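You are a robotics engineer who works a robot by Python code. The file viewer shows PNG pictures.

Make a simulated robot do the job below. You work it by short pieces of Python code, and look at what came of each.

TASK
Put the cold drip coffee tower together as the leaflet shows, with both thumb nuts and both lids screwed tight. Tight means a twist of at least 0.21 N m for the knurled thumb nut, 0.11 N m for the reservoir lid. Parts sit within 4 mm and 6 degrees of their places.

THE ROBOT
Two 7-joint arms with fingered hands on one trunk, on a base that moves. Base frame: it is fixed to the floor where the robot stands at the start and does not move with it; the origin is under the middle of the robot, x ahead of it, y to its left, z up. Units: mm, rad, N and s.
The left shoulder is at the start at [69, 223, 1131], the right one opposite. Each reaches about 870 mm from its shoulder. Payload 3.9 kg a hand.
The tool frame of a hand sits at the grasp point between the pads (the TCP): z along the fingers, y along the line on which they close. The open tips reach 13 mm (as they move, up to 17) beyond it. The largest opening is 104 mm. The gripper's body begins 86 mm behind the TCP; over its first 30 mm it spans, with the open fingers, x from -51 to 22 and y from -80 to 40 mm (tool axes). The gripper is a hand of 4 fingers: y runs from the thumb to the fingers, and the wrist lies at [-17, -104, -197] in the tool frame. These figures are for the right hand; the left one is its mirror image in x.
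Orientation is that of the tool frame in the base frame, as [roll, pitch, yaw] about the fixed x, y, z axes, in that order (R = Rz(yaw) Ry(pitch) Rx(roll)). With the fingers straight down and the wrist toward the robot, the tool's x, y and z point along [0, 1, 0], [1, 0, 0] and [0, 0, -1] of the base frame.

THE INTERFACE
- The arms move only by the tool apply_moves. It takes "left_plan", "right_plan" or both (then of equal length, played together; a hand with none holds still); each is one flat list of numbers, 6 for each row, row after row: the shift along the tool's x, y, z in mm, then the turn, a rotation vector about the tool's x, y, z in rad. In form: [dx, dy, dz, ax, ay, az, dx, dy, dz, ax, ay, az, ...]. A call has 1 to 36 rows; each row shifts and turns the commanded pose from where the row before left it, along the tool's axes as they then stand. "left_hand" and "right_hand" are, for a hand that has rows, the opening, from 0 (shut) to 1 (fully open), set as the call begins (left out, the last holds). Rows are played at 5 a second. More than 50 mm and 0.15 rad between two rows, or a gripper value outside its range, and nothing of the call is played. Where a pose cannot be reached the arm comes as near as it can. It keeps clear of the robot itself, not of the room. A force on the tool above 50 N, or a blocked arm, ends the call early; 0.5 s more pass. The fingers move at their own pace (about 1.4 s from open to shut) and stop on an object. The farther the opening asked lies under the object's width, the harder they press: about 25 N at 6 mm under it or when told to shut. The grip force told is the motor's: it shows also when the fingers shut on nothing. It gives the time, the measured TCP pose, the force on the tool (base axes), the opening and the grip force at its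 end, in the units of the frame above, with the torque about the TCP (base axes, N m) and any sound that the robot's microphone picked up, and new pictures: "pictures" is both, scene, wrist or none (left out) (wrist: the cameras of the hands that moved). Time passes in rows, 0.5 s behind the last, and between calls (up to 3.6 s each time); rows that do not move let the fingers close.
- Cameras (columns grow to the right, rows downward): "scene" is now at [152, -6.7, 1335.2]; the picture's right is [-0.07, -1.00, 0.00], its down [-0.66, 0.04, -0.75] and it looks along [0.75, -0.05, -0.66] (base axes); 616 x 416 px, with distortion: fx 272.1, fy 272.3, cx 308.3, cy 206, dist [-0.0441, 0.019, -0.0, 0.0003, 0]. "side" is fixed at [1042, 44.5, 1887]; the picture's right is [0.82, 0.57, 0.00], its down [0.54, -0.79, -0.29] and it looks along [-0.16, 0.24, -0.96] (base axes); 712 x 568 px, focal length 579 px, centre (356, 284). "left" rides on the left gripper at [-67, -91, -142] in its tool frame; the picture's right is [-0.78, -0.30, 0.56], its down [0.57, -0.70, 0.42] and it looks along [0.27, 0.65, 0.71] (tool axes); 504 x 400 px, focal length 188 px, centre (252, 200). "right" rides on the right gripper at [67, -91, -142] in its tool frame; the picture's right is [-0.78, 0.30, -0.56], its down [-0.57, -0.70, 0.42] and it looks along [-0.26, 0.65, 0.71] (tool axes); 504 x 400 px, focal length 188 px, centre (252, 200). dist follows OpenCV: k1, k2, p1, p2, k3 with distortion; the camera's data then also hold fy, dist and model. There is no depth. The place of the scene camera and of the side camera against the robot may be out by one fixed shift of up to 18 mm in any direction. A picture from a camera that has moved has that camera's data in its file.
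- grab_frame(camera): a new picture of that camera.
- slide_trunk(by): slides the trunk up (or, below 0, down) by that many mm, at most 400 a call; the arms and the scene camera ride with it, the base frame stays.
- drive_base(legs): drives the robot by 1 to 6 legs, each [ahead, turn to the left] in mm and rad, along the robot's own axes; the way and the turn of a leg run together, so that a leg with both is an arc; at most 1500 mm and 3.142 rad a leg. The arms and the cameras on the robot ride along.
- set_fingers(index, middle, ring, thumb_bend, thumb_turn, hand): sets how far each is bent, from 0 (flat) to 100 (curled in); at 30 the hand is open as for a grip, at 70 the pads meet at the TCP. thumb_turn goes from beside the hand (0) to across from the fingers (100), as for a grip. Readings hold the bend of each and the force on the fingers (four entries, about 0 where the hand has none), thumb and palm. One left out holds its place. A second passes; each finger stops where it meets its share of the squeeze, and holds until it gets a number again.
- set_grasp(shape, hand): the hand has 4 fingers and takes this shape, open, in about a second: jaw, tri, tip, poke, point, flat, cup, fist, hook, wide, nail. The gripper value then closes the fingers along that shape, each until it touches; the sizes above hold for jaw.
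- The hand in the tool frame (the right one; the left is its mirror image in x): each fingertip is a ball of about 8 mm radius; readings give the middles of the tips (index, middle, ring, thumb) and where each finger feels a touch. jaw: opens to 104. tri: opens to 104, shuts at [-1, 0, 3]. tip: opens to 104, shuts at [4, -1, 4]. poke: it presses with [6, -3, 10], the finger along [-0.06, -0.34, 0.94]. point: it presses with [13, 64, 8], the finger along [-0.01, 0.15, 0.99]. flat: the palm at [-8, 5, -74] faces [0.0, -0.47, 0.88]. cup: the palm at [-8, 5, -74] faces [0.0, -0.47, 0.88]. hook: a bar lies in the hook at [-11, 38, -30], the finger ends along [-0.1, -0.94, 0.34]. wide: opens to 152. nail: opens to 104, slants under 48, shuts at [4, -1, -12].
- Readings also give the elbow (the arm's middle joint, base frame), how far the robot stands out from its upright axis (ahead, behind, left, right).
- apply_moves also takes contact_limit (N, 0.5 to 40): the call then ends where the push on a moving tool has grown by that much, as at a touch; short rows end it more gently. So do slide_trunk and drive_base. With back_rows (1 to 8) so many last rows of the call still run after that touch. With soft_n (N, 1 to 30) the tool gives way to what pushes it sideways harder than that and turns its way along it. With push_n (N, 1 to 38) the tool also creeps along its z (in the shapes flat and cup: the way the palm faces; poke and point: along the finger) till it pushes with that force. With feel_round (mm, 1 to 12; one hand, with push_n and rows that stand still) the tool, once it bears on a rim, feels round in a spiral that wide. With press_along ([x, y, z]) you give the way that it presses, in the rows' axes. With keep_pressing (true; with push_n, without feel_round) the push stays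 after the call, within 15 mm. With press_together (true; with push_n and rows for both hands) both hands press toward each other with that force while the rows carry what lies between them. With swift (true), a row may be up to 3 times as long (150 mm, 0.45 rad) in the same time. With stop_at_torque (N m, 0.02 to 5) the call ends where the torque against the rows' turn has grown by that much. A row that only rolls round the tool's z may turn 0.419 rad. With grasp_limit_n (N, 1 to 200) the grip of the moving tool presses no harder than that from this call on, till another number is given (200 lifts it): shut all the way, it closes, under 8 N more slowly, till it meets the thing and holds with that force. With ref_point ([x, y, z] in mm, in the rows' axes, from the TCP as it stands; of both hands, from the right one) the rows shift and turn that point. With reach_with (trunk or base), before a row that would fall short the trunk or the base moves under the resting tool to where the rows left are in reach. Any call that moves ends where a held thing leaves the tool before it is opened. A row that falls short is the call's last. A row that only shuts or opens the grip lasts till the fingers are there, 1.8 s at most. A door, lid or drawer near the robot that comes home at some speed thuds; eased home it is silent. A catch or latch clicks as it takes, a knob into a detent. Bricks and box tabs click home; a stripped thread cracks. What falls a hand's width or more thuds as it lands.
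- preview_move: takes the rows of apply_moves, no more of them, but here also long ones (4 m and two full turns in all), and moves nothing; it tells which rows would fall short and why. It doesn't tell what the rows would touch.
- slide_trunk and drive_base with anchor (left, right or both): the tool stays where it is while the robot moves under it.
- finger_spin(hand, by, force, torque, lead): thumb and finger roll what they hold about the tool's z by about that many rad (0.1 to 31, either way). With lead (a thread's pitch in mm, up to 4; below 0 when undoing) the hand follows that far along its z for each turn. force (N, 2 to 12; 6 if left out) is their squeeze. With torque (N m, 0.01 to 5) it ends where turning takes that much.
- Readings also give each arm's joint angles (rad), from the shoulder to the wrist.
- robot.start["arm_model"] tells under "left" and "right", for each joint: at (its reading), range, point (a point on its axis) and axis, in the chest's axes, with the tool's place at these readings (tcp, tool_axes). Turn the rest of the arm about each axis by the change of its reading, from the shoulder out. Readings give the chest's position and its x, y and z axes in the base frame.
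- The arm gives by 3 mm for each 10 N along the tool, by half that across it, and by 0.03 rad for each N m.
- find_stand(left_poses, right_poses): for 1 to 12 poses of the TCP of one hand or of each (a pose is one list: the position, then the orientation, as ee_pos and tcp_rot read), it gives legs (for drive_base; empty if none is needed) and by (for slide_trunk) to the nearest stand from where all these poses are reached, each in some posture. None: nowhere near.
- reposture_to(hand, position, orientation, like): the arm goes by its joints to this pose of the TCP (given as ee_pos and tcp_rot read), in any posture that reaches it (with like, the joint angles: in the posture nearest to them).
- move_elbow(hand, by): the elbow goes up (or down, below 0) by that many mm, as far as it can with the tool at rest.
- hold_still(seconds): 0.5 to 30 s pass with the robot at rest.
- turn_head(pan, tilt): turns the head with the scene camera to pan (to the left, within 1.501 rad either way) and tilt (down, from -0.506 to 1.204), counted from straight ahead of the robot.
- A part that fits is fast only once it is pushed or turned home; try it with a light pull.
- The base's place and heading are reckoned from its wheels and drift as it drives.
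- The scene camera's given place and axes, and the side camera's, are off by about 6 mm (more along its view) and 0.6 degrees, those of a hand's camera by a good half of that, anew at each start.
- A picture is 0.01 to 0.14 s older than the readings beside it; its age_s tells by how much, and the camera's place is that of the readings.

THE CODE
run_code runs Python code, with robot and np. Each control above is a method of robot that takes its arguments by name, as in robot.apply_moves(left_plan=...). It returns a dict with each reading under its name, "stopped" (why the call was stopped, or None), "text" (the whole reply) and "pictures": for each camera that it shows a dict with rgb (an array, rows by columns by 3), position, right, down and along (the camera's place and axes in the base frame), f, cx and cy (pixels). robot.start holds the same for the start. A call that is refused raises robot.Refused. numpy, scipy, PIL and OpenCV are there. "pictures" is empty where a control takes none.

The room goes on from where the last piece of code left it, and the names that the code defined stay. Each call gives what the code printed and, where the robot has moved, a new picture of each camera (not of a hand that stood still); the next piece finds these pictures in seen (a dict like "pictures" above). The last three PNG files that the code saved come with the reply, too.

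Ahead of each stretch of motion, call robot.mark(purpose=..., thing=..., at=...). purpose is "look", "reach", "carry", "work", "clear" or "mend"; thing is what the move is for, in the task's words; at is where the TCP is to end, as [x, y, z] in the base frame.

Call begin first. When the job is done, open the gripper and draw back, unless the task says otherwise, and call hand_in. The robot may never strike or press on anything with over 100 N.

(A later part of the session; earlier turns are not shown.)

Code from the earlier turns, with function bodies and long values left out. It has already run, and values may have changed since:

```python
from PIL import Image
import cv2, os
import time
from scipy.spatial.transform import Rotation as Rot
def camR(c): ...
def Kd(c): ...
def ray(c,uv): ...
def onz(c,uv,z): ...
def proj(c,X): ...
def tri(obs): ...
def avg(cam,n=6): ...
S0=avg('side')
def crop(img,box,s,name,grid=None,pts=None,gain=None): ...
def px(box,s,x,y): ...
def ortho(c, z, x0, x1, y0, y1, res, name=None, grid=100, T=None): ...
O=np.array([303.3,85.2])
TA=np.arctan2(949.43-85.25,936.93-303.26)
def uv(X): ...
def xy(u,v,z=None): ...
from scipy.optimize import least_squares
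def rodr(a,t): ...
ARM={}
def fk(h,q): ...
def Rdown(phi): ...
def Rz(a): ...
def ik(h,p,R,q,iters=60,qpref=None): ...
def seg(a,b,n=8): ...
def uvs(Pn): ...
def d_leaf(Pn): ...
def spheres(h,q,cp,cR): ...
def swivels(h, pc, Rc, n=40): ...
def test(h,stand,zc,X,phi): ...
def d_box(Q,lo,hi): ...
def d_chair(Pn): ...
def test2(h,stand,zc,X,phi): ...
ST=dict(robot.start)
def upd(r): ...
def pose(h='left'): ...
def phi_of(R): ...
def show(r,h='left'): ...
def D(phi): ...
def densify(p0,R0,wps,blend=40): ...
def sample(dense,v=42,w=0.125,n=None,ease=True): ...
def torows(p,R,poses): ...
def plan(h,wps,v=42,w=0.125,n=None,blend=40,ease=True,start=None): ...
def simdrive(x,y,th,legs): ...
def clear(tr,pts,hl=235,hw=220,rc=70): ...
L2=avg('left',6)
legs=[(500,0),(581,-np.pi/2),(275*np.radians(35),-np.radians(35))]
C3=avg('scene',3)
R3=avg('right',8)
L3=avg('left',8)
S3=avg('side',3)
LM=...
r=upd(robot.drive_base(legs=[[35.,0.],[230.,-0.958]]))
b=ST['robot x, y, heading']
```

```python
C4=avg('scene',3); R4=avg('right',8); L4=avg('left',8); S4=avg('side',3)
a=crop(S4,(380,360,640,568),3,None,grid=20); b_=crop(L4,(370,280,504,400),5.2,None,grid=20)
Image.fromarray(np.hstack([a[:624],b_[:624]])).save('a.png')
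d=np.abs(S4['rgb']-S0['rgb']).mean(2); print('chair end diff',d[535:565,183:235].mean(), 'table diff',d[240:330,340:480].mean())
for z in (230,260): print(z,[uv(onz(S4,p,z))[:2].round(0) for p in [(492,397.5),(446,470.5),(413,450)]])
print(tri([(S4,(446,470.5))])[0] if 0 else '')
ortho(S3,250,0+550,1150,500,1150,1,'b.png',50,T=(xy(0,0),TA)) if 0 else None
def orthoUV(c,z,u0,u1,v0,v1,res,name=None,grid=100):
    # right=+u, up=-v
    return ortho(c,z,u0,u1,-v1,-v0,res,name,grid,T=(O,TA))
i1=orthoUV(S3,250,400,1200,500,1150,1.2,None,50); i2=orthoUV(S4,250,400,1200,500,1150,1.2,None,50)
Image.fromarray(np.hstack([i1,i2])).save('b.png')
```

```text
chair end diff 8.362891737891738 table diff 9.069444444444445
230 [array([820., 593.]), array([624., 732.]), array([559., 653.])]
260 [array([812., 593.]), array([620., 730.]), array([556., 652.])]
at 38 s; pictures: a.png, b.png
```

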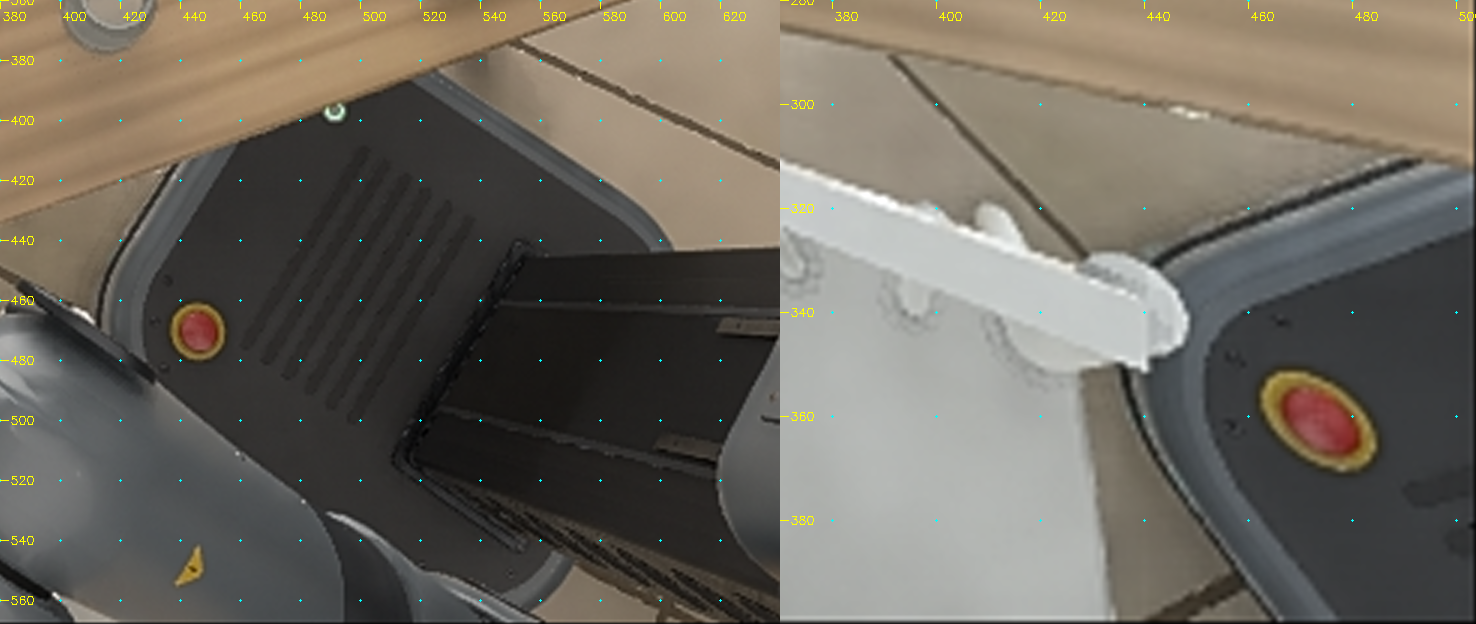

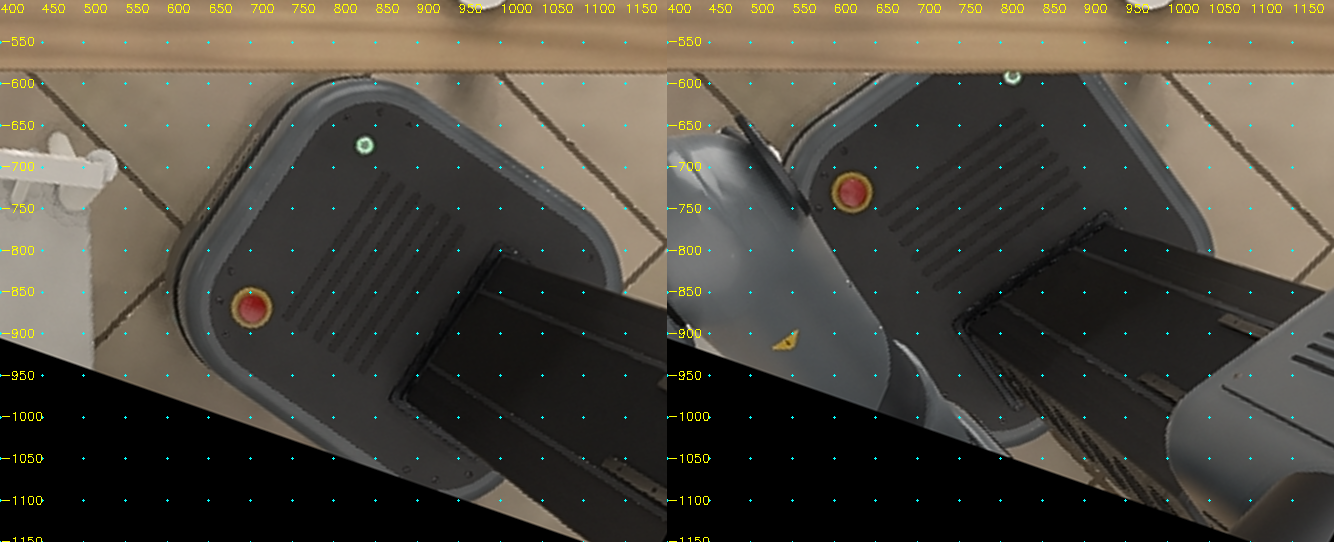

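```python
# world frame W: x=600-v (ahead), y=760-u (left)
WA=TA+np.pi/2; W0=np.r_[xy(760,600),0]
def b2w(X): return (np.array(X,float)-W0)@Rz(WA)
def uv2w(u,v,z=0): return np.array([600-v,760-u,z],float)
PAR={}  # name -> array
SIG={}
def setp(k,v,s): PAR[k]=np.array(v,float); SIG[k]=(np.array(v,float),np.ones(len(v))*np.array(s,float))
for k,s in (('side',[20,20,20,.015,.015,.015]),('scene',[15,15,15,.015,.015,.015]),('left',[4,4,4,.008,.008,.008]),('right',[4,4,4,.008,.008,.008])): setp('cam_'+k,np.zeros(6),s)
STAND={}  # id -> odom pose of robot
def addstand(i,od,w,s=(60,60,.1)): STAND[i]=np.array(od,float); setp('st%d'%i,w,s)
def o2wT(i,Pm=None):
    Pm=Pm or PAR; od=STAND[i]; w=Pm['st%d'%i]; R=Rz(w[2]-od[2]); return R,np.r_[w[:2],0]-R@np.r_[od[:2],0]
addstand(0,[0,0,0],[*b2w([0,0,0])[:2],-WA],(.01,.01,1e-5))
addstand(2,[1177.7,1229.5,-0.606],[*uv2w(1402,44)[:2],-0.606-np.radians(1.6)-WA])
addstand(3,[1568.4,320.2,-2.768],[*uv2w(895,846)[:2],-2.768-np.radians(2.6)-WA])
addstand(4,[1454.0,289.4,-3.095],[*uv2w(803,770)[:2],-3.095-np.radians(2.6)-WA])
VIEWS={}
def addview(n,c,cam,st): c['cam']=cam; c['st']=st; c['name']=n; VIEWS[n]=c; return c
for n,cam,st in [('S0','side',0),('C0','scene',0),('L0','left',0),('R0','right',0),('L1','left',0),('R1','right',0),('C2','scene',2),('R2','right',2),('C3','scene',3),('R3','right',3),('L3','left',3),('C4','scene',4),('R4','right',4),('L4','left',4)]: addview(n,globals()[n],cam,st)
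def cw(c,Pm=None):
    Pm=Pm or PAR; R,t=o2wT(0 if c['cam']=='side' else c['st'],Pm); m=Pm['cam_'+c['cam']]
    if 'R0' not in c: c['R0']=Rot.from_matrix(camR(c).T).as_matrix()
    Rc=c['R0']; pos=np.array(c['position'],float)+Rc@m[:3]; Rc=Rc@Rot.from_rotvec(m[3:]).as_matrix()
    pos=R@pos+t; Rc=R@Rc
    e=Pm.get('v_'+c.get('name',''))
    if e is not None: pos=pos+e[:3]; Rc=Rot.from_rotvec(e[3:]).as_matrix()@Rc
    d=dict(c); d['position']=pos; d['right'],d['down'],d['along']=Rc.T; return d
def projf(c,X):
    Yc=(np.atleast_2d(X)-c['position'])@camR(c).T; xn=Yc[:,0]/Yc[:,2]; yn=Yc[:,1]/Yc[:,2]
    if 'dist' in c:
        d=c['dist']; r2=xn*xn+yn*yn; f=1+d[0]*r2+d[1]*r2*r2; xn,yn=xn*f+2*d[2]*xn*yn+d[3]*(r2+2*xn*xn),yn*f+d[2]*(r2+2*yn*yn)+2*d[3]*xn*yn
    return np.column_stack([c['f']*xn+c['cx'],c.get('fy',c['f'])*yn+c['cy']])
def patch(c,X,r,res=1.):
    g=np.arange(-r,r+.01,res); A,B=np.meshgrid(g,g); Pn=np.column_stack([X[0]+A.ravel(),X[1]+B.ravel(),np.full(A.size,X[2])])
    if ((X-c['position'])@c['along'])<50: return None
    p=projf(c,Pn).astype(np.float32); h,w=c['rgb'].shape[:2]; q=projf(c,X)[0]
    if not(4<q[0]<w-4 and 4<q[1]<h-4): return None
    return cv2.remap(c['rgb'].astype(np.float32),p[:,0].reshape(A.shape),p[:,1].reshape(A.shape),cv2.INTER_CUBIC,borderMode=cv2.BORDER_REPLICATE)
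LMK={'nut1':((304.4,292.3),750,20),'nut2':((396.4,262.6),750,20),'lid1':((350.4,345.6),744,36),'lid2':((429.5,297),744,36),'disc1':((198.5,458),745,32),'disc2':((528,338.3),745,32),'f1':((312.3,380.6),735,24),'f2':((386.2,186),735,24),
'bA':((128.7,341.8),752,25),'bB':((124.7,404.8),752,25),'bC':((270.7,397.7),752,25),'bD':((269.7,334.7),752,25),'pad1':((172,370.6),752,38),'pad2':((225,368),752,38),'sl1':((140,372.5),752,42),'sl2':((256.3,366),752,42),
'T00':((81.5,236.4),733,30),'T01':((145,519),733,30),'T11':((661,333.5),733,30),'h1':((493,293.3),768,22),'h2':((595.6,258.4),768,22),'H1':((521,284),768,34),'H2':((568,268),768,34),'G1':((499,235),768,32),'G2':((545,220),768,32),'rs1':((523,163),795,40),'rs2':((555.5,153),795,40),'F1':((128.8,329.8),735,25),'F2':((324,265.7),735,25)}
for k,(p,z,r_) in LMK.items(): setp('p_'+k,b2w(onz(S0,p,z)),[50,50,20])
def match(sr=28,thr=0.78):
    OBS=[]; ref=cw(S0)
    for k,(p,z,r_) in LMK.items():
        X=onz(ref,p,PAR['p_'+k][2]); T=patch(ref,X,r_); OBS.append(('S0',k,np.array(p,float),1.))
        for n,c in VIEWS.items():
            if n=='S0' or c['cam']=='side': continue
            c2=cw(c); I=patch(c2,X,r_+sr)
            if I is None: continue
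            M=cv2.matchTemplate(I,T,cv2.TM_CCOEFF_NORMED); _,mx,_,(ix,iy)=cv2.minMaxLoc(M)
            if mx<thr or not(0<ix<M.shape[1]-1 and 0<iy<M.shape[0]-1): continue
            dx=(M[iy,ix-1]-M[iy,ix+1])/(2*(M[iy,ix-1]-2*mx+M[iy,ix+1])); dy=(M[iy-1,ix]-M[iy+1,ix])/(2*(M[iy-1,ix]-2*mx+M[iy+1,ix]))
            OBS.append((n,k,projf(c2,X+[ix+dx-sr,iy+dy-sr,0])[0],mx))
    return OBS
def solve(resfun,keys,loss='cauchy',fs=1.,nfev=30):
    sz=[len(PAR[k]) for k in keys]; ix=np.r_[0,np.cumsum(sz)]; x0=np.concatenate([PAR[k] for k in keys]); sc=np.concatenate([np.minimum(SIG[k][1],np.where(SIG[k][1]>0.9,5,0.01)) for k in keys])
    def un(x):
        Pm=dict(PAR)
        for i,k in enumerate(keys): Pm[k]=x0[ix[i]:ix[i+1]]+x[ix[i]:ix[i+1]]*sc[ix[i]:ix[i+1]]
        return Pm
    def f(x):
        Pm=un(x); r=resfun(Pm)/fs
        if loss: r=np.sign(r)*np.sqrt(np.log1p(r*r))
        return np.r_[r,np.concatenate([(Pm[k]-SIG[k][0])/SIG[k][1] for k in keys])]
    s=least_squares(f,np.zeros(len(x0)),max_nfev=nfev,diff_step=None,x_scale=1.,ftol=1e-5); Pm=un(s.x)
    for k in keys: PAR[k]=Pm[k]
    try: sd=np.sqrt(np.diag(np.linalg.inv(s.jac.T@s.jac)))*sc
    except Exception: sd=sc*np.nan
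    return {k:sd[ix[i]:ix[i+1]] for i,k in enumerate(keys)}
def resP(Pm):
    out=[]
    for n in VIEWS:
        o=[x for x in OBS if x[0]==n]
        if o: out.append((projf(cw(VIEWS[n],Pm),np.array([Pm['p_'+x[1]] for x in o]))-np.array([x[2] for x in o])).ravel())
    return np.concatenate(out)
t=time.time()
for it,(sr,fs) in enumerate([(30,2.),(12,.7),(8,.5)]):
    OBS=match(sr); sd=solve(resP,[k for k in PAR],fs=fs); print(len(OBS),np.median(np.abs(resP(PAR))),time.time()-t)
print({n:sum(x[0]==n for x in OBS) for n in VIEWS})
for k in PAR: print(k,PAR[k].round(3 if not k.startswith('p_') else 1),sd[k].round(3 if not k.startswith('p_') else 1))
```

```text
110 0.10967846566781247 3.25693941116333
115 0.07517049718011037 6.314796447753906
113 0.07172545457262913 10.53133511543274
{'S0': 29, 'C0': 3, 'L0': 0, 'R0': 3, 'L1': 0, 'R1': 1, 'C2': 2, 'R2': 7, 'C3': 14, 'R3': 12, 'L3': 8, 'C4': 17, 'R4': 4, 'L4': 13}
cam_side [ 1.863 -0.155 -2.748 -0.006 -0.003  0.   ] [7.898 9.081 4.123 0.007 0.005 0.005]
cam_scene [ 4.849  8.753 -0.322 -0.004 -0.01   0.   ] [3.893 4.197 2.723 0.004 0.004 0.003]
cam_left [-0.047  0.944 -2.087 -0.001  0.002 -0.001] [3.047 3.187 2.736 0.005 0.004 0.003]
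cam_right [ 0.849 -2.91   0.206  0.007 -0.002  0.003] [2.978 2.83  2.583 0.004 0.003 0.003]
st0 [ 794.21  1008.057   -2.509] [0.01 0.01 0.  ]
st2 [ 556.767 -642.423   -3.145] [6.65  5.822 0.004]
st3 [-261.073 -118.58    -5.318] [7.029 7.036 0.003]
st4 [-184.111  -30.527   -5.646] [6.852 6.711 0.003]
p_nut1 [314.1 353.2 749.7] [ 7.   3.9 19.9]
p_nut2 [311.5 153.6 751.3] [4.7 4.5 6.4]
p_lid1 [181.4 299.7 736.1] [3.9 4.  3.2]
p_lid2 [223.3 112.9 736.9] [4.4 4.3 3.4]
p_disc1 [ 71.2 641.7 747.7] [3.7 3.7 2.9]
p_disc2 [ 76.3 -39.2 748.8] [4.9 4.9 3.6]
p_f1 [140.3 393.9 734.9] [ 4.9  4.1 20. ]
p_f2 [489.5 110.5 734.4] [ 9.8  5.9 19.6]
p_bA [333.6 717.6 744.9] [3.3 3.6 3.8]
p_bB [213.9 749.4 743. ] [3.7 4.6 4.9]
p_bC [135.1 480.8 739.1] [3.8 3.9 4.2]
p_bD [255.6 446.8 736.8] [3.6 3.8 3.4]
p_pad1 [247.5 647.3 752.5] [3.4 3.6 3.6]
p_pad2 [218.3 548.  751.8] [3.5 3.7 3.5]
p_sl1 [263.6 707.2 754.1] [3.4 3.6 3.6]
p_sl2 [201.  488.7 752.7] [3.6 3.7 3.1]
p_T00 [593.6 764.7 734.3] [3.4 3.8 4.1]
p_T01 [ -0.4 767.3 733.3] [ 4.   8.2 19.8]
p_T11 [  -2.3 -303.4  732.6] [ 6.  12.3 19.5]
p_h1 [181.8  -3.9 767.6] [ 6.1  7.8 19.8]
p_h2 [ 180.4 -228.9  770.7] [5.5 5.5 5.2]
p_H1 [181.1 -64.8 767.6] [ 6.2  8.7 19.7]
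p_H2 [ 180.7 -168.7  767.5] [ 6.5 10.3 19.6]
p_G1 [293.7 -65.4 766.1] [5.2 4.7 5. ]
p_G2 [ 293.6 -170.4  763.3] [5.7 5.2 6.8]
p_rs1 [ 418.7 -167.3  791.5] [5.3 4.7 4.3]
p_rs2 [ 417.6 -241.4  791.6] [5.6 4.9 4.7]
p_F1 [361.  714.7 735.4] [3.1 3.1 3.2]
p_F2 [359.4 296.8 736. ] [3.7 3.9 3.1]
at 38 s; pictures: none, as the robot has not moved
```

```python
w=lambda n: cw(VIEWS[n]) if isinstance(n,str) else cw(n)
S3['cam']='side';S3['st']=0;S4['cam']='side';S4['st']=0
print('rear foot',tri([(w(S3),(385,467)),(w('L4'),(410.5,322)),(w('R1'),(86,126))]))
print('seat rear corner',tri([(w('L3'),(411,282)),(w('C2'),(500,310)),(w(S3),(412,493))]))
print('seat front corner',tri([(w('C2'),(460,244)),(w('R1'),(172,48))]), onz(w('L3'),(379,392),455),onz(w(S3),(437,567),455))
print('post top',tri([(w('L3'),(426,227)),(w(S3),(407,471)),(w('L4'),(439,338))]))
for n,p in {'legfoot1':(76,889),'legfoot2':(106,886),'legfoot3':(66,850),'t2leg':(276,425),'chairfront':(350,400)}.items(): print(n,onz(w('C2'),px((360,200),4.5,*p),0))
print('t2leg',onz(w('L3'),(412,384),0))
print('leg top',onz(w('C2'),px((360,200),4.5,222,735),330))
print('t2 corner',tri([(w('C0'),(284.5,110)),(w('C2'),(454.5,221.5))]))
for nm,S_,st in (('S3',S3,3),('S4',S4,4)):
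    x,y,th=PAR['st%d'%st]
    im=ortho(w(S_),240,-330,330,-330,330,1,None,50,T=((x,y),th))
    if st==3: i1=im
Image.fromarray(np.hstack([i1,im])).save('a.png')
```

```text
rear foot (array([-83.915, 291.486,  22.206]), [3.0, 4.6, 3.5])
seat rear corner (array([-141.188,  269.774,  458.591]), [5.4, 2.2, 6.5])
seat front corner (array([-521.189,  258.776,  471.291]), [1.9, 1.9]) [-494.781  257.699  455.   ] [-311.205  266.839  455.   ]
post top (array([-73.192, 285.777, 852.739]), [0.9, 2.1, 2.4])
legfoot1 [  57.68  -274.481    0.   ]
legfoot2 [  57.046 -239.956    0.   ]
legfoot3 [  19.112 -276.814    0.   ]
t2leg [-496.766  159.867    0.   ]
chairfront [-529.498  286.358    0.   ]
t2leg [-500.862  154.881    0.   ]
leg top [  11.893 -174.144  330.   ]
t2 corner (array([-420.915,   73.023,  767.521]), [4.4, 4.4])
at 38 s; pictures: a.png
```

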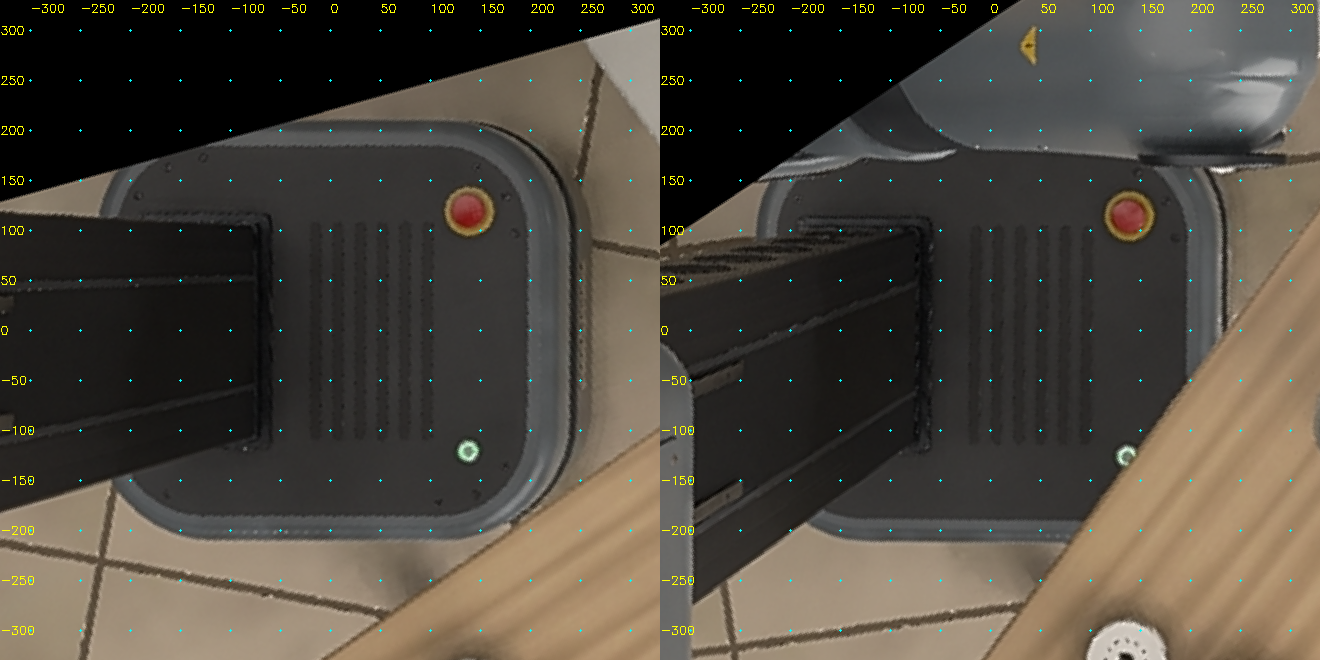

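```python
def sdbox(lx,ly,hl,hw,rc):
    qx=np.abs(lx)-hl+rc; qy=np.abs(ly)-hw+rc; return np.hypot(np.maximum(qx,0),np.maximum(qy,0))+np.minimum(np.maximum(qx,qy),0)-rc
def margin(tr,pts,hl,hw,rc,x0=0):
    pts=np.array(pts,float); d=pts[None]-tr[:,None,:2]; c,s=np.cos(tr[:,2])[:,None],np.sin(tr[:,2])[:,None]
    return sdbox(d[...,0]*c+d[...,1]*s-x0,-d[...,0]*s+d[...,1]*c,hl,hw,rc).min(1)
chairA=[(x,243) for x in range(-540,-30,15)]+[(-35,y) for y in range(243,400,15)]
chairB=[(-100+22*np.cos(a),290+22*np.sin(a)) for a in np.linspace(0,6.28,12)]+[(x,272) for x in range(-540,-100,15)]
leg=[(10,-230),(35,-230),(62,-230),(10,-260),(10,-290),(62,-290)]
t2leg=[(-500+30*np.cos(a),157+30*np.sin(a)) for a in np.linspace(0,6.28,10)]
edge=[(-2,y) for y in range(-300,400,20)]+[(-421,73),(-421,110),(-460,73),(-500,73)]
def margins(tr): return np.array([margin(tr,chairA,235,212,105),margin(tr,chairB,236,213,0),margin(tr,leg,236,213,0),margin(tr,t2leg,236,213,0),margin(tr,edge,88,118,0,-149)])
s0=PAR['st4'].copy(); s0[2]+=2*np.pi
print(margins(np.array([s0])).ravel())
def mk(x): return [(x[0],0),(x[1],x[2]),(x[3],0),(x[4],x[5])]
def cost(x):
    tr=simdrive(*s0,mk(x)); m=margins(tr[30:]).min(); e=tr[-1]
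    return -m+0.3*abs(e[0]+25)+200*max(0,abs(e[2])-0.02)+0.03*abs(x[0])+0.01*abs(x[1])
from scipy.optimize import differential_evolution
s=differential_evolution(cost,[(-140,-20),(-60,120),(-.6,0),(0,250),(0,200),(-.6,0)],seed=1,maxiter=60,popsize=12,tol=1e-4,polish=False)
tr=simdrive(*s0,mk(s.x)); print(s.x,s.fun); M=margins(tr)
for i in range(0,121,15): print(tr[i,:2].round(0),np.degrees(tr[i,2]).round(1),M[:,i].round(0))
```

```text
[  5.405  -4.56   62.801  96.422 106.1  ]
[-43.823   7.549  -0.188  28.894 168.061  -0.431] -14.451745694120255
[-184.  -31.] 36.5 [  5.  -5.  63.  96. 106.]
[-202.  -44.] 36.5 [ 18.   5.  63.  96. 106.]
[-219.  -57.] 36.5 [ 31.  18.  63.  96. 106.]
[-216.  -54.] 31.1 [34. 23. 54. 86. 97.]
[-213.  -53.] 25.7 [38. 28. 43. 72. 86.]
[-200.  -46.] 25.7 [32. 25. 43. 72. 86.]
[-187.  -40.] 25.7 [25. 25. 43. 72. 86.]
[-108.  -12.] 13.4 [19. 58. 26. 85. 61.]
[-25.  -2.] 1.0 [ 33.  58.  16. 207.  82.]
at 38 s; pictures: none, as the robot has not moved
```

```python
def markw(purpose,thing,Xw):
    R,t=o2wT(CUR); robot.mark(purpose=purpose,thing=thing,at=[float(round(x)) for x in R.T@(np.array(Xw,float)-t)])
CUR=4
markw('mend','carafe (line the base up with the gap after the bump)',[400,290,1203])
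r=upd(robot.drive_base(legs=[[-42.,0.],[0.,-0.19],[40.,0.]])); show(r)
def newstand(i):
    global CUR
    od=np.array(ST['robot x, y, heading'],float); R,t=o2wT(CUR); p=R@np.r_[od[:2],0]+t
    addstand(i,od,[p[0],p[1],od[2]+np.arctan2(R[1,0],R[0,0])],(15,15,.03)); CUR=i
def snap(tag,cams=('scene','right','left'),n=6):
    for cam in cams:
        nm={'scene':'C','right':'R','left':'L','side':'S'}[cam]+tag
        globals()[nm]=addview(nm,avg(cam,n if cam in('left','right') else 2),cam,CUR)
        globals()[nm]['ST']=dict(ST)
newstand(5); snap('5'); print(PAR['st5'])
for sr,fs in [(16,1.),(8,.5)]:
    OBS=match(sr); sd=solve(resP,[k for k in PAR],fs=fs)
print(PAR['st4'],PAR['st5'],np.degrees(PAR['st5'][2]),{n:sum(x[0]==n for x in OBS) for n in ('C5','L5','R5')})
```

```text
t 40.9 stop: None | left p [ 994.7   78.  1203. ] uv [403. 562.] phi 171.8 tilt [0.21 0.03] F [0.0, -0.3, -0.7] T [-0.01, 0.0, 0.0] w 103.4 gf 0.1 elb [1325.3, 78.8, 1138.2] q [0.005, 0.04, 0.066, 2.51, 0.075, -1.871, -0.007] chest [1459.3, 299.7, 1428.5]
   > stops so far: 1
[-190.267  -43.437    0.449]
[-184.193  -30.928   -5.647] [-190.645  -44.94     0.45 ] 25.798750735756155 {'C5': 15, 'L5': 12, 'R5': 2}
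at 41 s; pictures: scene, right, left, side
```

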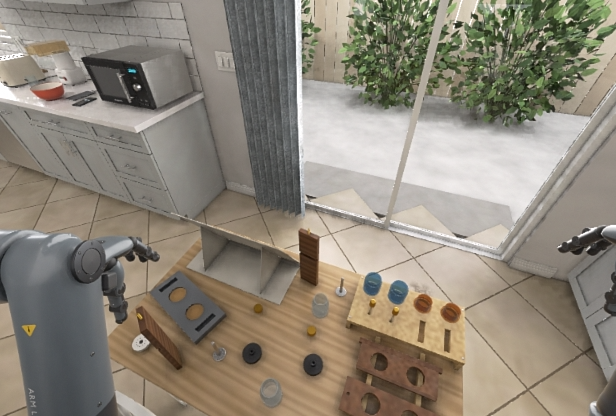

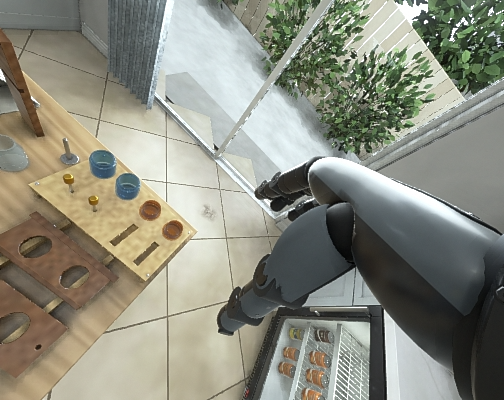

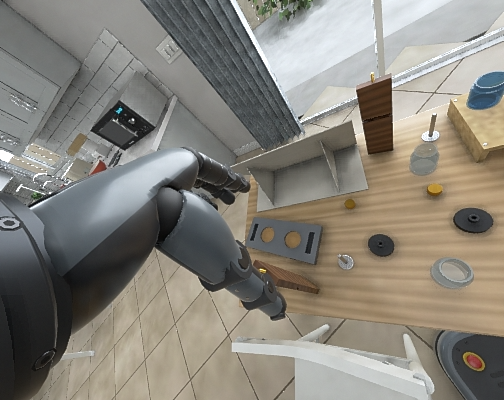

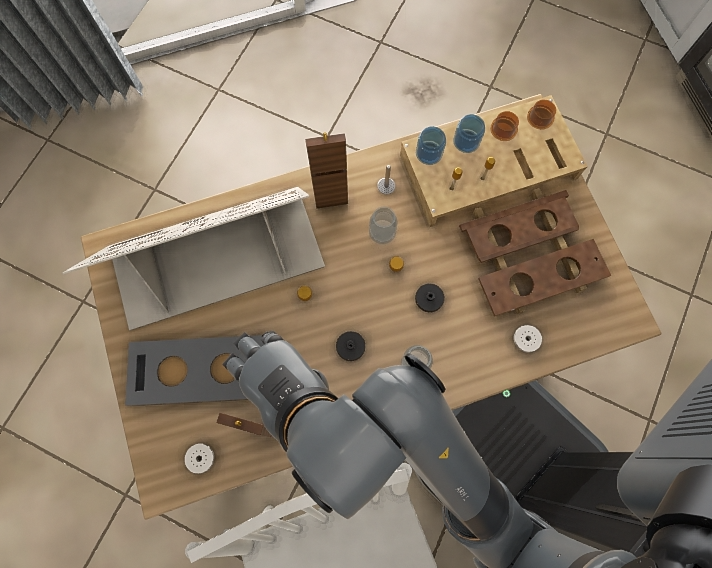

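```python
legs=[(46.,0.),(128.,-0.44)]
tr=simdrive(*PAR['st5'],legs); M=margins(tr); print(M.min(1),tr[-1])
if M.min()>13:
    markw('reach','carafe (drive up to the table)',[405,290,1203])
    r=upd(robot.drive_base(legs=[list(l) for l in legs])); show(r)
    newstand(6); snap('6'); print(PAR['st6'])
    for sr,fs in [(16,1.),(8,.5)]:
        OBS=match(sr); sd=solve(resP,[k for k in PAR],fs=fs)
    print(PAR['st6'],np.degrees(PAR['st6'][2]),{n:sum(x[0]==n for x in OBS) for n in ('C6','L6','R6')})
```

```text
[ 6.41  27.113 21.414 65.482 64.308] [-25.61   4.06   0.01]
at 41 s; pictures: none, as the robot has not moved
```

```python
s0=PAR['st5'].copy()
def mk(x): return [(x[0],x[1]),(x[2],x[3])]
def cost(x):
    tr=simdrive(*s0,mk(x)); m=margins(tr).min(); e=tr[-1]
    return -m+0.3*abs(e[0]+25)+200*max(0,abs(e[2])-0.03)
s=differential_evolution(cost,[(30,160),(-.4,0),(10,140),(-.4,0)],seed=1,maxiter=50,popsize=12,tol=1e-4,polish=False)
legs=[[float(a),float(b)] for a,b in mk(s.x)]; tr=simdrive(*s0,legs); M=margins(tr); print(legs,M.min(1),tr[-1])
if M.min()>13:
    markw('reach','carafe (drive up to the table)',[405,290,1203])
    r=upd(robot.drive_base(legs=legs)); show(r)
    newstand(6); snap('6'); print(PAR['st6'])
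    for sr,fs in [(16,1.),(8,.5)]:
        OBS=match(sr); sd=solve(resP,[k for k in PAR],fs=fs)
    print(PAR['st6'],np.degrees(PAR['st6'][2]),{n:sum(x[0]==n for x in OBS) for n in ('C6','L6','R6')})
```

```text
[[154.73545760930077, -0.33867988142123917], [17.722359145112712, -0.08145748448038392]] [16.969 27.113 16.962 56.76  59.626] [-25.011  -0.989   0.03 ]
t 46.8 stop: stopped in leg 1: the robot was blocked (the scanner: something stands in the base's way); the commanded pose is now the measured one | left p [ 820.1  263.7 1203.6] uv [450. 311.] phi 154.7 tilt [ 0.01 -0.07] F [-0.1, -0.9, -0.9] T [0.0, -0.01, -0.02] w 103.4 gf 0.1 elb [1137.8, 168.7, 1141.4] q [0.005, 0.04, 0.066, 2.51, 0.075, -1.871, -0.007] chest [1331.3, 339.0, 1429.4]
   > stops so far: 2
   > stopped in leg 1: the robot was blocked (the scanner: something stands in the base's way); the commanded pose is now the measured one
[-55.505  -5.422   0.153]
[-55.234  -5.014   0.153] 8.76305586346484 {'C6': 6, 'L6': 10, 'R6': 2}
at 47 s; pictures: scene, right, left, side
```

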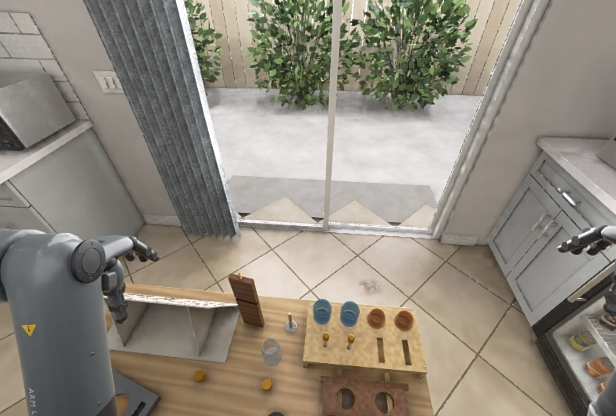

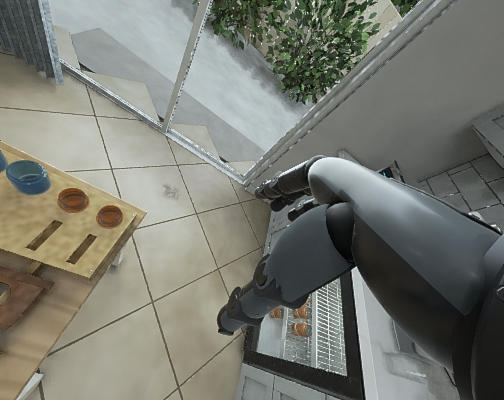

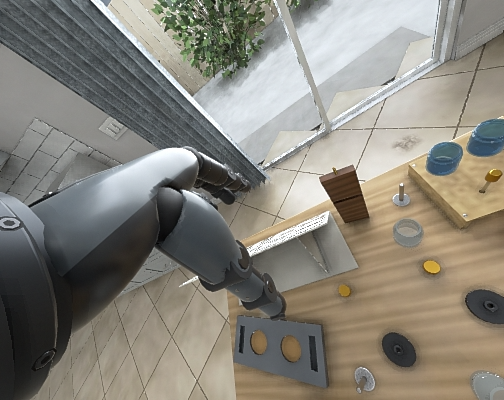

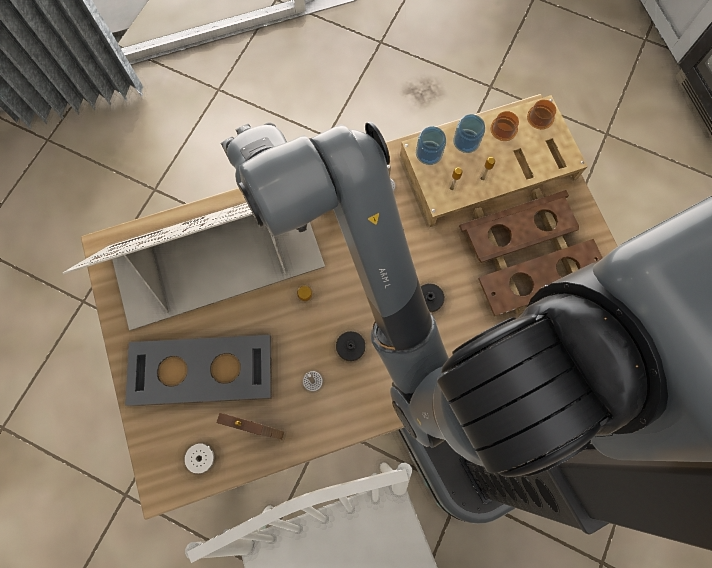

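```python
def pw(h='left'):
    p,R=pose(h); Rw,t=o2wT(CUR); return Rw@p+t,Rw@R
def w2o(p,R=None):
    Rw,t=o2wT(CUR); po=Rw.T@(np.array(p,float)-t)
    return po if R is None else (po,Rw.T@R)
def chestW(zc=None):
    x,y,th=PAR['st%d'%CUR]; return np.array([x,y,ST['chest position'][2] if zc is None else zc]),Rz(th)
def ikany(h,pc,Rc,tries=8):
    rng=np.random.default_rng(0); A=ARM[h]
    for q in [np.array(ST[h+'_joint angles']),np.array([0.9,0,0,1.0,0,-1.2,0]),np.array([0.9,-.3,-.7,1.0,0,-1.2,0]),np.array([0.9,0.5,.7,1.0,0,-1.2,0])]+[rng.uniform(A['rng'][:,0],A['rng'][:,1])*0.6 for _ in range(tries)]:
        q,e=ik(h,pc,Rc,q,80)
        if e<2e-3: return q
def reach(h,X,R,zc,stand=None):
    cp,cR=chestW(zc)
    if stand is not None: cp=np.r_[stand[:2],zc]; cR=Rz(np.radians(stand[2]))
    pc=cR.T@(np.array(X)-cp); Rc=cR.T@R
    d=np.linalg.norm(pc+Rc@np.array([-17*(1 if h=='right' else -1),-104,-197])-ARM[h]['pt'][1])
    if d>630: return round(d),None
    q=ikany(h,pc,Rc,3); return round(d),None if q is None else q.round(1)[:4].tolist()
for nm,p,z in [('cup1',(506,119),832),('cup2',(545,108),832),('res1',(432,137),860),('res2',(471,125),860),('n1',(458,171),870),('n2',(490.5,160.5),870)]:
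    X=onz(w('S0'),p,z); print(nm,X.round(0))
    for stand in [None,(4,4,8.8),(-20,0,0)]:
        print('    ',stand,[reach('left',X-[0,0,12],D(-40),zc,stand) for zc in (1130,1230,1300)])
for nm,X,ph in [('shelf',(294,-118,760),0),('top',(181,-116,765),0),('disc2',(76,-39,745),-60)]:
    print(nm,[reach('left',X,D(ph),zc) for zc in (1230,1300,1400)])
def fs(poses):
    L=[]
    for X,R in poses:
        p,Ro=w2o(X,R); L.append([float(a) for a in np.r_[p,Rot.from_matrix(Ro).as_euler('xyz')]])
    return robot.find_stand(left_poses=L)['text']
print(fs([((520,-180,820),D(-40))])); print(fs([((520,-270,820),D(-40))])); print(fs([((520,-90,850),D(-30))]))
```

```text
cup1 [ 507. -155.  832.]
     None [(561, [0.6, -0.4, -0.6, 1.3]), (590, [0.6, -0.4, -0.7, 1.0]), (618, [0.6, -0.4, -0.7, 0.8])]
     (4, 4, 8.8) [(519, [0.5, -0.4, -0.8, 1.5]), (550, [0.3, -0.3, -0.8, 1.3]), (581, [0.3, -0.4, -0.8, 1.1])]
     (-20, 0, 0) [(504, [0.4, -0.3, -0.6, 1.6]), (535, [0.3, -0.2, -0.7, 1.4]), (567, [0.3, -0.3, -0.6, 1.2])]
cup2 [ 504. -242.  832.]
     None [(610, [1.0, -0.4, -0.9, 1.0]), (636, None), (663, None)]
     (4, 4, 8.8) [(574, [0.8, -0.4, -1.0, 1.2]), (601, [0.7, -0.4, -1.1, 1.0]), (630, None)]
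     (-20, 0, 0) [(558, [0.6, -0.4, -0.7, 1.3]), (586, [0.6, -0.4, -0.7, 1.0]), (615, [0.6, -0.4, -0.8, 0.8])]
res1 [505.  14. 860.]
     None [(484, [0.5, -0.1, -0.5, 1.7]), (511, [0.4, -0.1, -0.5, 1.6]), (540, [0.3, -0.1, -0.5, 1.4])]
     (4, 4, 8.8) [(431, [0.3, -0.1, -0.6, 1.9]), (461, [0.2, -0.1, -0.6, 1.8]), (494, [0.1, -0.1, -0.6, 1.6])]
     (-20, 0, 0) [(417, [0.3, -0.0, -0.4, 2.0]), (448, [0.1, -0.0, -0.5, 1.8]), (482, [0.1, -0.0, -0.5, 1.7])]
res2 [504. -70. 860.]
     None [(512, [0.6, -0.2, -0.6, 1.6]), (538, [0.4, -0.2, -0.6, 1.4]), (566, [0.4, -0.2, -0.6, 1.2])]
     (4, 4, 8.8) [(465, [0.4, -0.2, -0.7, 1.8]), (493, [0.2, -0.2, -0.7, 1.6]), (523, [0.2, -0.2, -0.7, 1.4])]
     (-20, 0, 0) [(450, [0.4, -0.1, -0.6, 1.8]), (479, [0.2, -0.1, -0.6, 1.7]), (510, [0.2, -0.1, -0.6, 1.5])]
n1 [413.  -3. 870.]
     None [(403, [0.2, -0.1, -0.6, 2.0]), (433, [0.1, -0.1, -0.7, 1.9]), (465, [0.0, -0.1, -0.7, 1.7])]
     (4, 4, 8.8) [(354, [0.1, -0.1, -0.8, 2.2]), (388, [-0.1, -0.1, -0.8, 2.0]), (424, [-0.2, -0.1, -0.8, 1.9])]
     (-20, 0, 0) [(339, [0.1, -0.1, -0.6, 2.2]), (374, [-0.1, -0.0, -0.6, 2.1]), (412, [-0.2, -0.0, -0.6, 1.9])]
n2 [413. -72. 870.]
     None [(433, [0.3, -0.2, -0.7, 1.9]), (461, [0.1, -0.2, -0.8, 1.7]), (492, [0.1, -0.2, -0.8, 1.6])]
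     (4, 4, 8.8) [(389, [0.1, -0.2, -0.9, 2.0]), (420, [-0.0, -0.1, -0.9, 1.9]), (454, [-0.1, -0.1, -0.9, 1.7])]
     (-20, 0, 0) [(374, [0.1, -0.1, -0.8, 2.1]), (406, [-0.0, -0.1, -0.8, 1.9]), (441, [-0.1, -0.1, -0.7, 1.8])]
shelf [(476, [-0.4, -0.3, -1.0, 1.5]), (519, [-0.4, -0.4, -0.9, 1.2]), (590, [-0.2, -0.4, -0.8, 0.8])]
top [(433, [-0.8, -0.2, -1.2, 1.6]), (479, [-0.9, -0.3, -1.0, 1.4]), (554, [-0.7, -0.4, -0.7, 1.0])]
disc2 [(338, [-1.0, 0.2, -1.0, 2.2]), (399, [-0.9, 0.2, -0.9, 2.0]), (491, [-0.7, 0.1, -0.8, 1.6])]
legs: [[0.0, -1.211], [640.8, 0.0], [0.0, 1.211]]
by: 0.0
legs: [[0.0, -1.326], [618.5, 0.0], [0.0, 1.326]]
by: 0.0
legs: []
by: -400.0
at 47 s; pictures: scene, side
```

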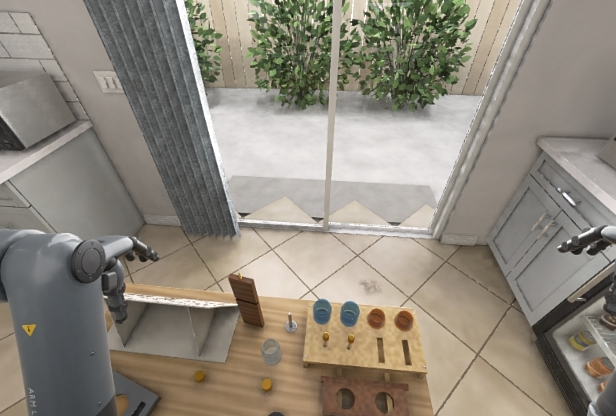

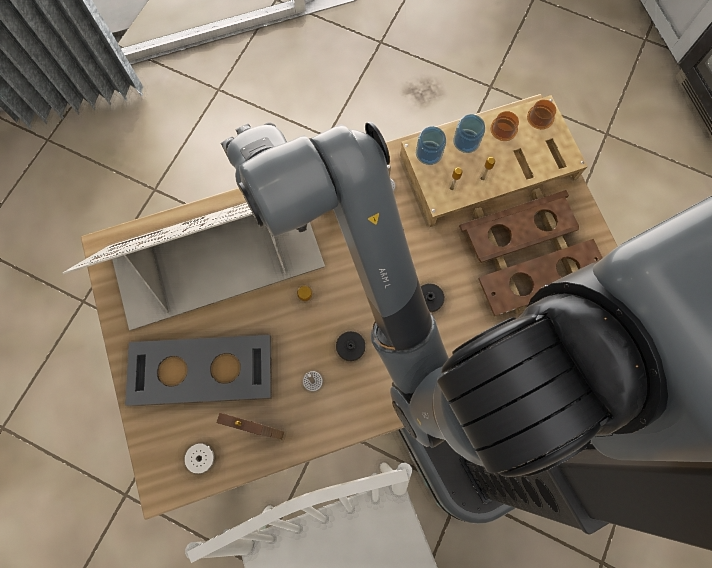

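```python
def prev(X,R,h='left'):
    p,R0_=pw(h); rows=torows(p,R0_,[(np.array(X,float),R)])
    t=robot.preview_move(**{h+'_plan':rows})['text']; return ' / '.join(l for l in t.split('\n') if 'fingertips' not in l)
for nm,X,phs in [('cup1',(507,-155,825),(-40,-60)),('cup2',(504,-242,825),(-45,)),('res2',(504,-70,850),(-30,)),('shelf',(294,-118,760),(0,)),('top',(181,-116,765),(0,)),('disc2',(76,-39,745),(-60,)),('car1',(116,185,800),(0,)),('post1',(81,507,1000),(144,))]:
    for ph in phs: print(nm,ph,prev(X,D(ph)))
```

```text
cup1 -40 left hand would fall short: row 1 (row 1: the arm would meet the robot's body; short by 55.0 mm and 0.07 rad; the last pose is in reach with the trunk moved by -150.0 mm; with reach_with the robot looks for a place from which the rows are in reach)
cup1 -60 left hand would fall short: row 1 (row 1: the arm is stretched; short by 55.0 mm and 0.105 rad; the last pose is in reach with the trunk moved by -200.0 mm; with reach_with the robot looks for a place from which the rows are in reach)
cup2 -45 left hand would fall short: row 1 (row 1: the arm would meet the robot's body; short by 112.0 mm and 0.14 rad; the last pose is in reach with the trunk moved by -300.0 mm; with reach_with the robot looks for a place from which the rows are in reach)
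res2 -30 every row is in reach
shelf 0 left hand would fall short: row 1 (row 1: the arm would meet the robot's body; short by 37.0 mm and 0.0 rad; the last pose is in reach with the trunk moved by -50.0 mm; with reach_with the robot looks for a place from which the rows are in reach)
top 0 left hand would fall short: row 1 (row 1: the arm would meet the robot's body; short by 621.0 mm and 0.14 rad; another posture of the arm reaches the last pose; with reach_with the robot looks for a place from which the rows are in reach)
disc2 -60 left hand would fall short: row 1 (row 1: the arm would meet the robot's body; short by 627.0 mm and 1.152 rad; another posture of the arm reaches the last pose; with reach_with the robot looks for a place from which the rows are in reach)
car1 0 left hand would fall short: row 1 (row 1: the arm would meet the robot's body; short by 458.0 mm and 0.14 rad; another posture of the arm reaches the last pose; with reach_with the robot looks for a place from which the rows are in reach)
post1 144 left hand would fall short: row 1 (row 1: the arm would meet the robot's body; short by 335.0 mm and 2.217 rad; another posture of the arm reaches the last pose; with reach_with the robot looks for a place from which the rows are in reach)
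at 47 s; pictures: scene, side
```

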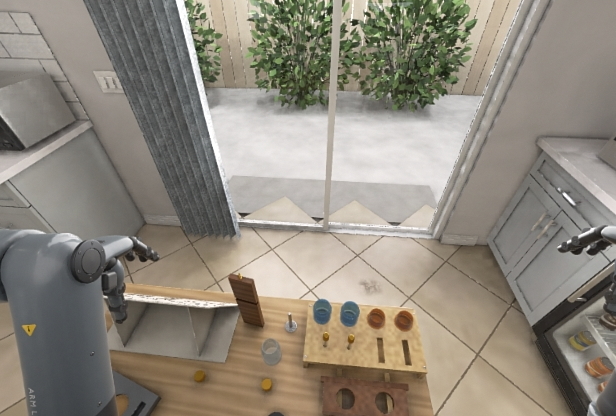

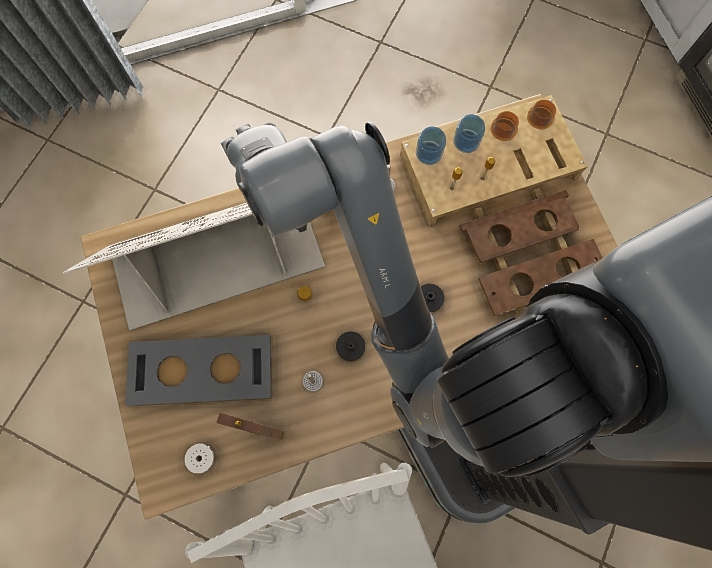

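```python
for t_ in '23456':
    c,l,r_=globals()['C'+t_],globals()['L'+t_],globals()['R'+t_]
    print(t_,camR(c)@(l['position']-c['position']),camR(l)@(r_['position']-l['position']),l['position'][2],r_['position'][2],c['position'][2], np.degrees(Rot.from_matrix(camR(l)@camR(c).T).as_rotvec()).round(2))
def look(c,X,r,size=330,pts=None,up=True,gain=None):
    # virtual pinhole view aimed at X, half width r mm, world z up
    c=w(c); X=np.array(X,float); a=X-c['position']; d=np.linalg.norm(a); a/=d
    rt=np.cross(a,[0,0,1.]); rt/=np.linalg.norm(rt); dn=np.cross(a,rt)
    g=(np.arange(size)-size/2)*2*r/size; A,B=np.meshgrid(g,g); Pn=X+A.reshape(-1,1)*rt+B.reshape(-1,1)*dn
    p=projf(c,Pn).astype(np.float32); src=c['rgb'] if gain is None else 255*(np.clip(c['rgb'],0,255)/255)**gain
    im=np.clip(cv2.remap(src.astype(np.float32),p[:,0].reshape(A.shape),p[:,1].reshape(A.shape),cv2.INTER_CUBIC),0,255).astype(np.uint8)
    if pts is not None:
        for j,pp in enumerate(pts if isinstance(pts,list) else [pts]):
            Y=np.atleast_2d(pp)-c['position']; Y=Y*d/(Y@a)[:,None]; 
            for x,y in zip(Y@rt*size/2/r+size/2,Y@dn*size/2/r+size/2):
                if abs(x)<9999 and abs(y)<9999: cv2.circle(im,(int(round(x)),int(round(y))),1,[(255,0,0),(0,255,0),(0,255,255),(255,0,255)][j%4],-1)
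    cv2.putText(im,c.get('name',''),(3,14),0,0.5,(255,255,0),1)
    LOOK[c.get('name','')]=(c,X,rt,dn,r,size)
    return im
LOOK={}
def lpx(name,x,y):
    c,X,rt,dn,r,size=LOOK[name]; return c,projf(c,X+rt*(x-size/2)*2*r/size+dn*(y-size/2)*2*r/size)[0]
def sheet(ims,name='a.png',cols=4):
    ims=list(ims); cols=min(cols,len(ims))
    while len(ims)%cols: ims.append(np.zeros_like(ims[0]))
    Image.fromarray(np.vstack([np.hstack(ims[i:i+cols]) for i in range(0,len(ims),cols)])).save(name)
sheet([look(v,(116,188,770),65) for v in ('S0','C0','C2','L5')]+[look(v,(405,148,770),65) for v in ('S0','R3','R4','L5')])
```

```text
2 [-237.59   104.159  319.193] [ 483.528 -348.971 -203.855] 1345.8 1371.3 1634.7 [ 12.25  15.23 -34.16]
3 [-237.359  105.087  317.912] [ 483.544 -350.29  -203.518] 1345.9 1371.6 1634.7 [ 12.31  15.24 -34.16]
4 [-237.602  104.671  318.004] [ 483.018 -351.511 -203.675] 1346.1 1372.2 1634.6 [ 12.3   15.21 -34.23]
5 [-237.033  103.474  319.788] [ 483.387 -347.739 -204.788] 1345.4 1370.2 1634.4 [ 12.29  15.33 -34.13]
6 [-237.633  105.829  319.56 ] [ 481.472 -351.711 -204.38 ] 1344.3 1370.6 1634.7 [ 12.29  15.26 -34.37]
at 47 s; pictures: a.png
```

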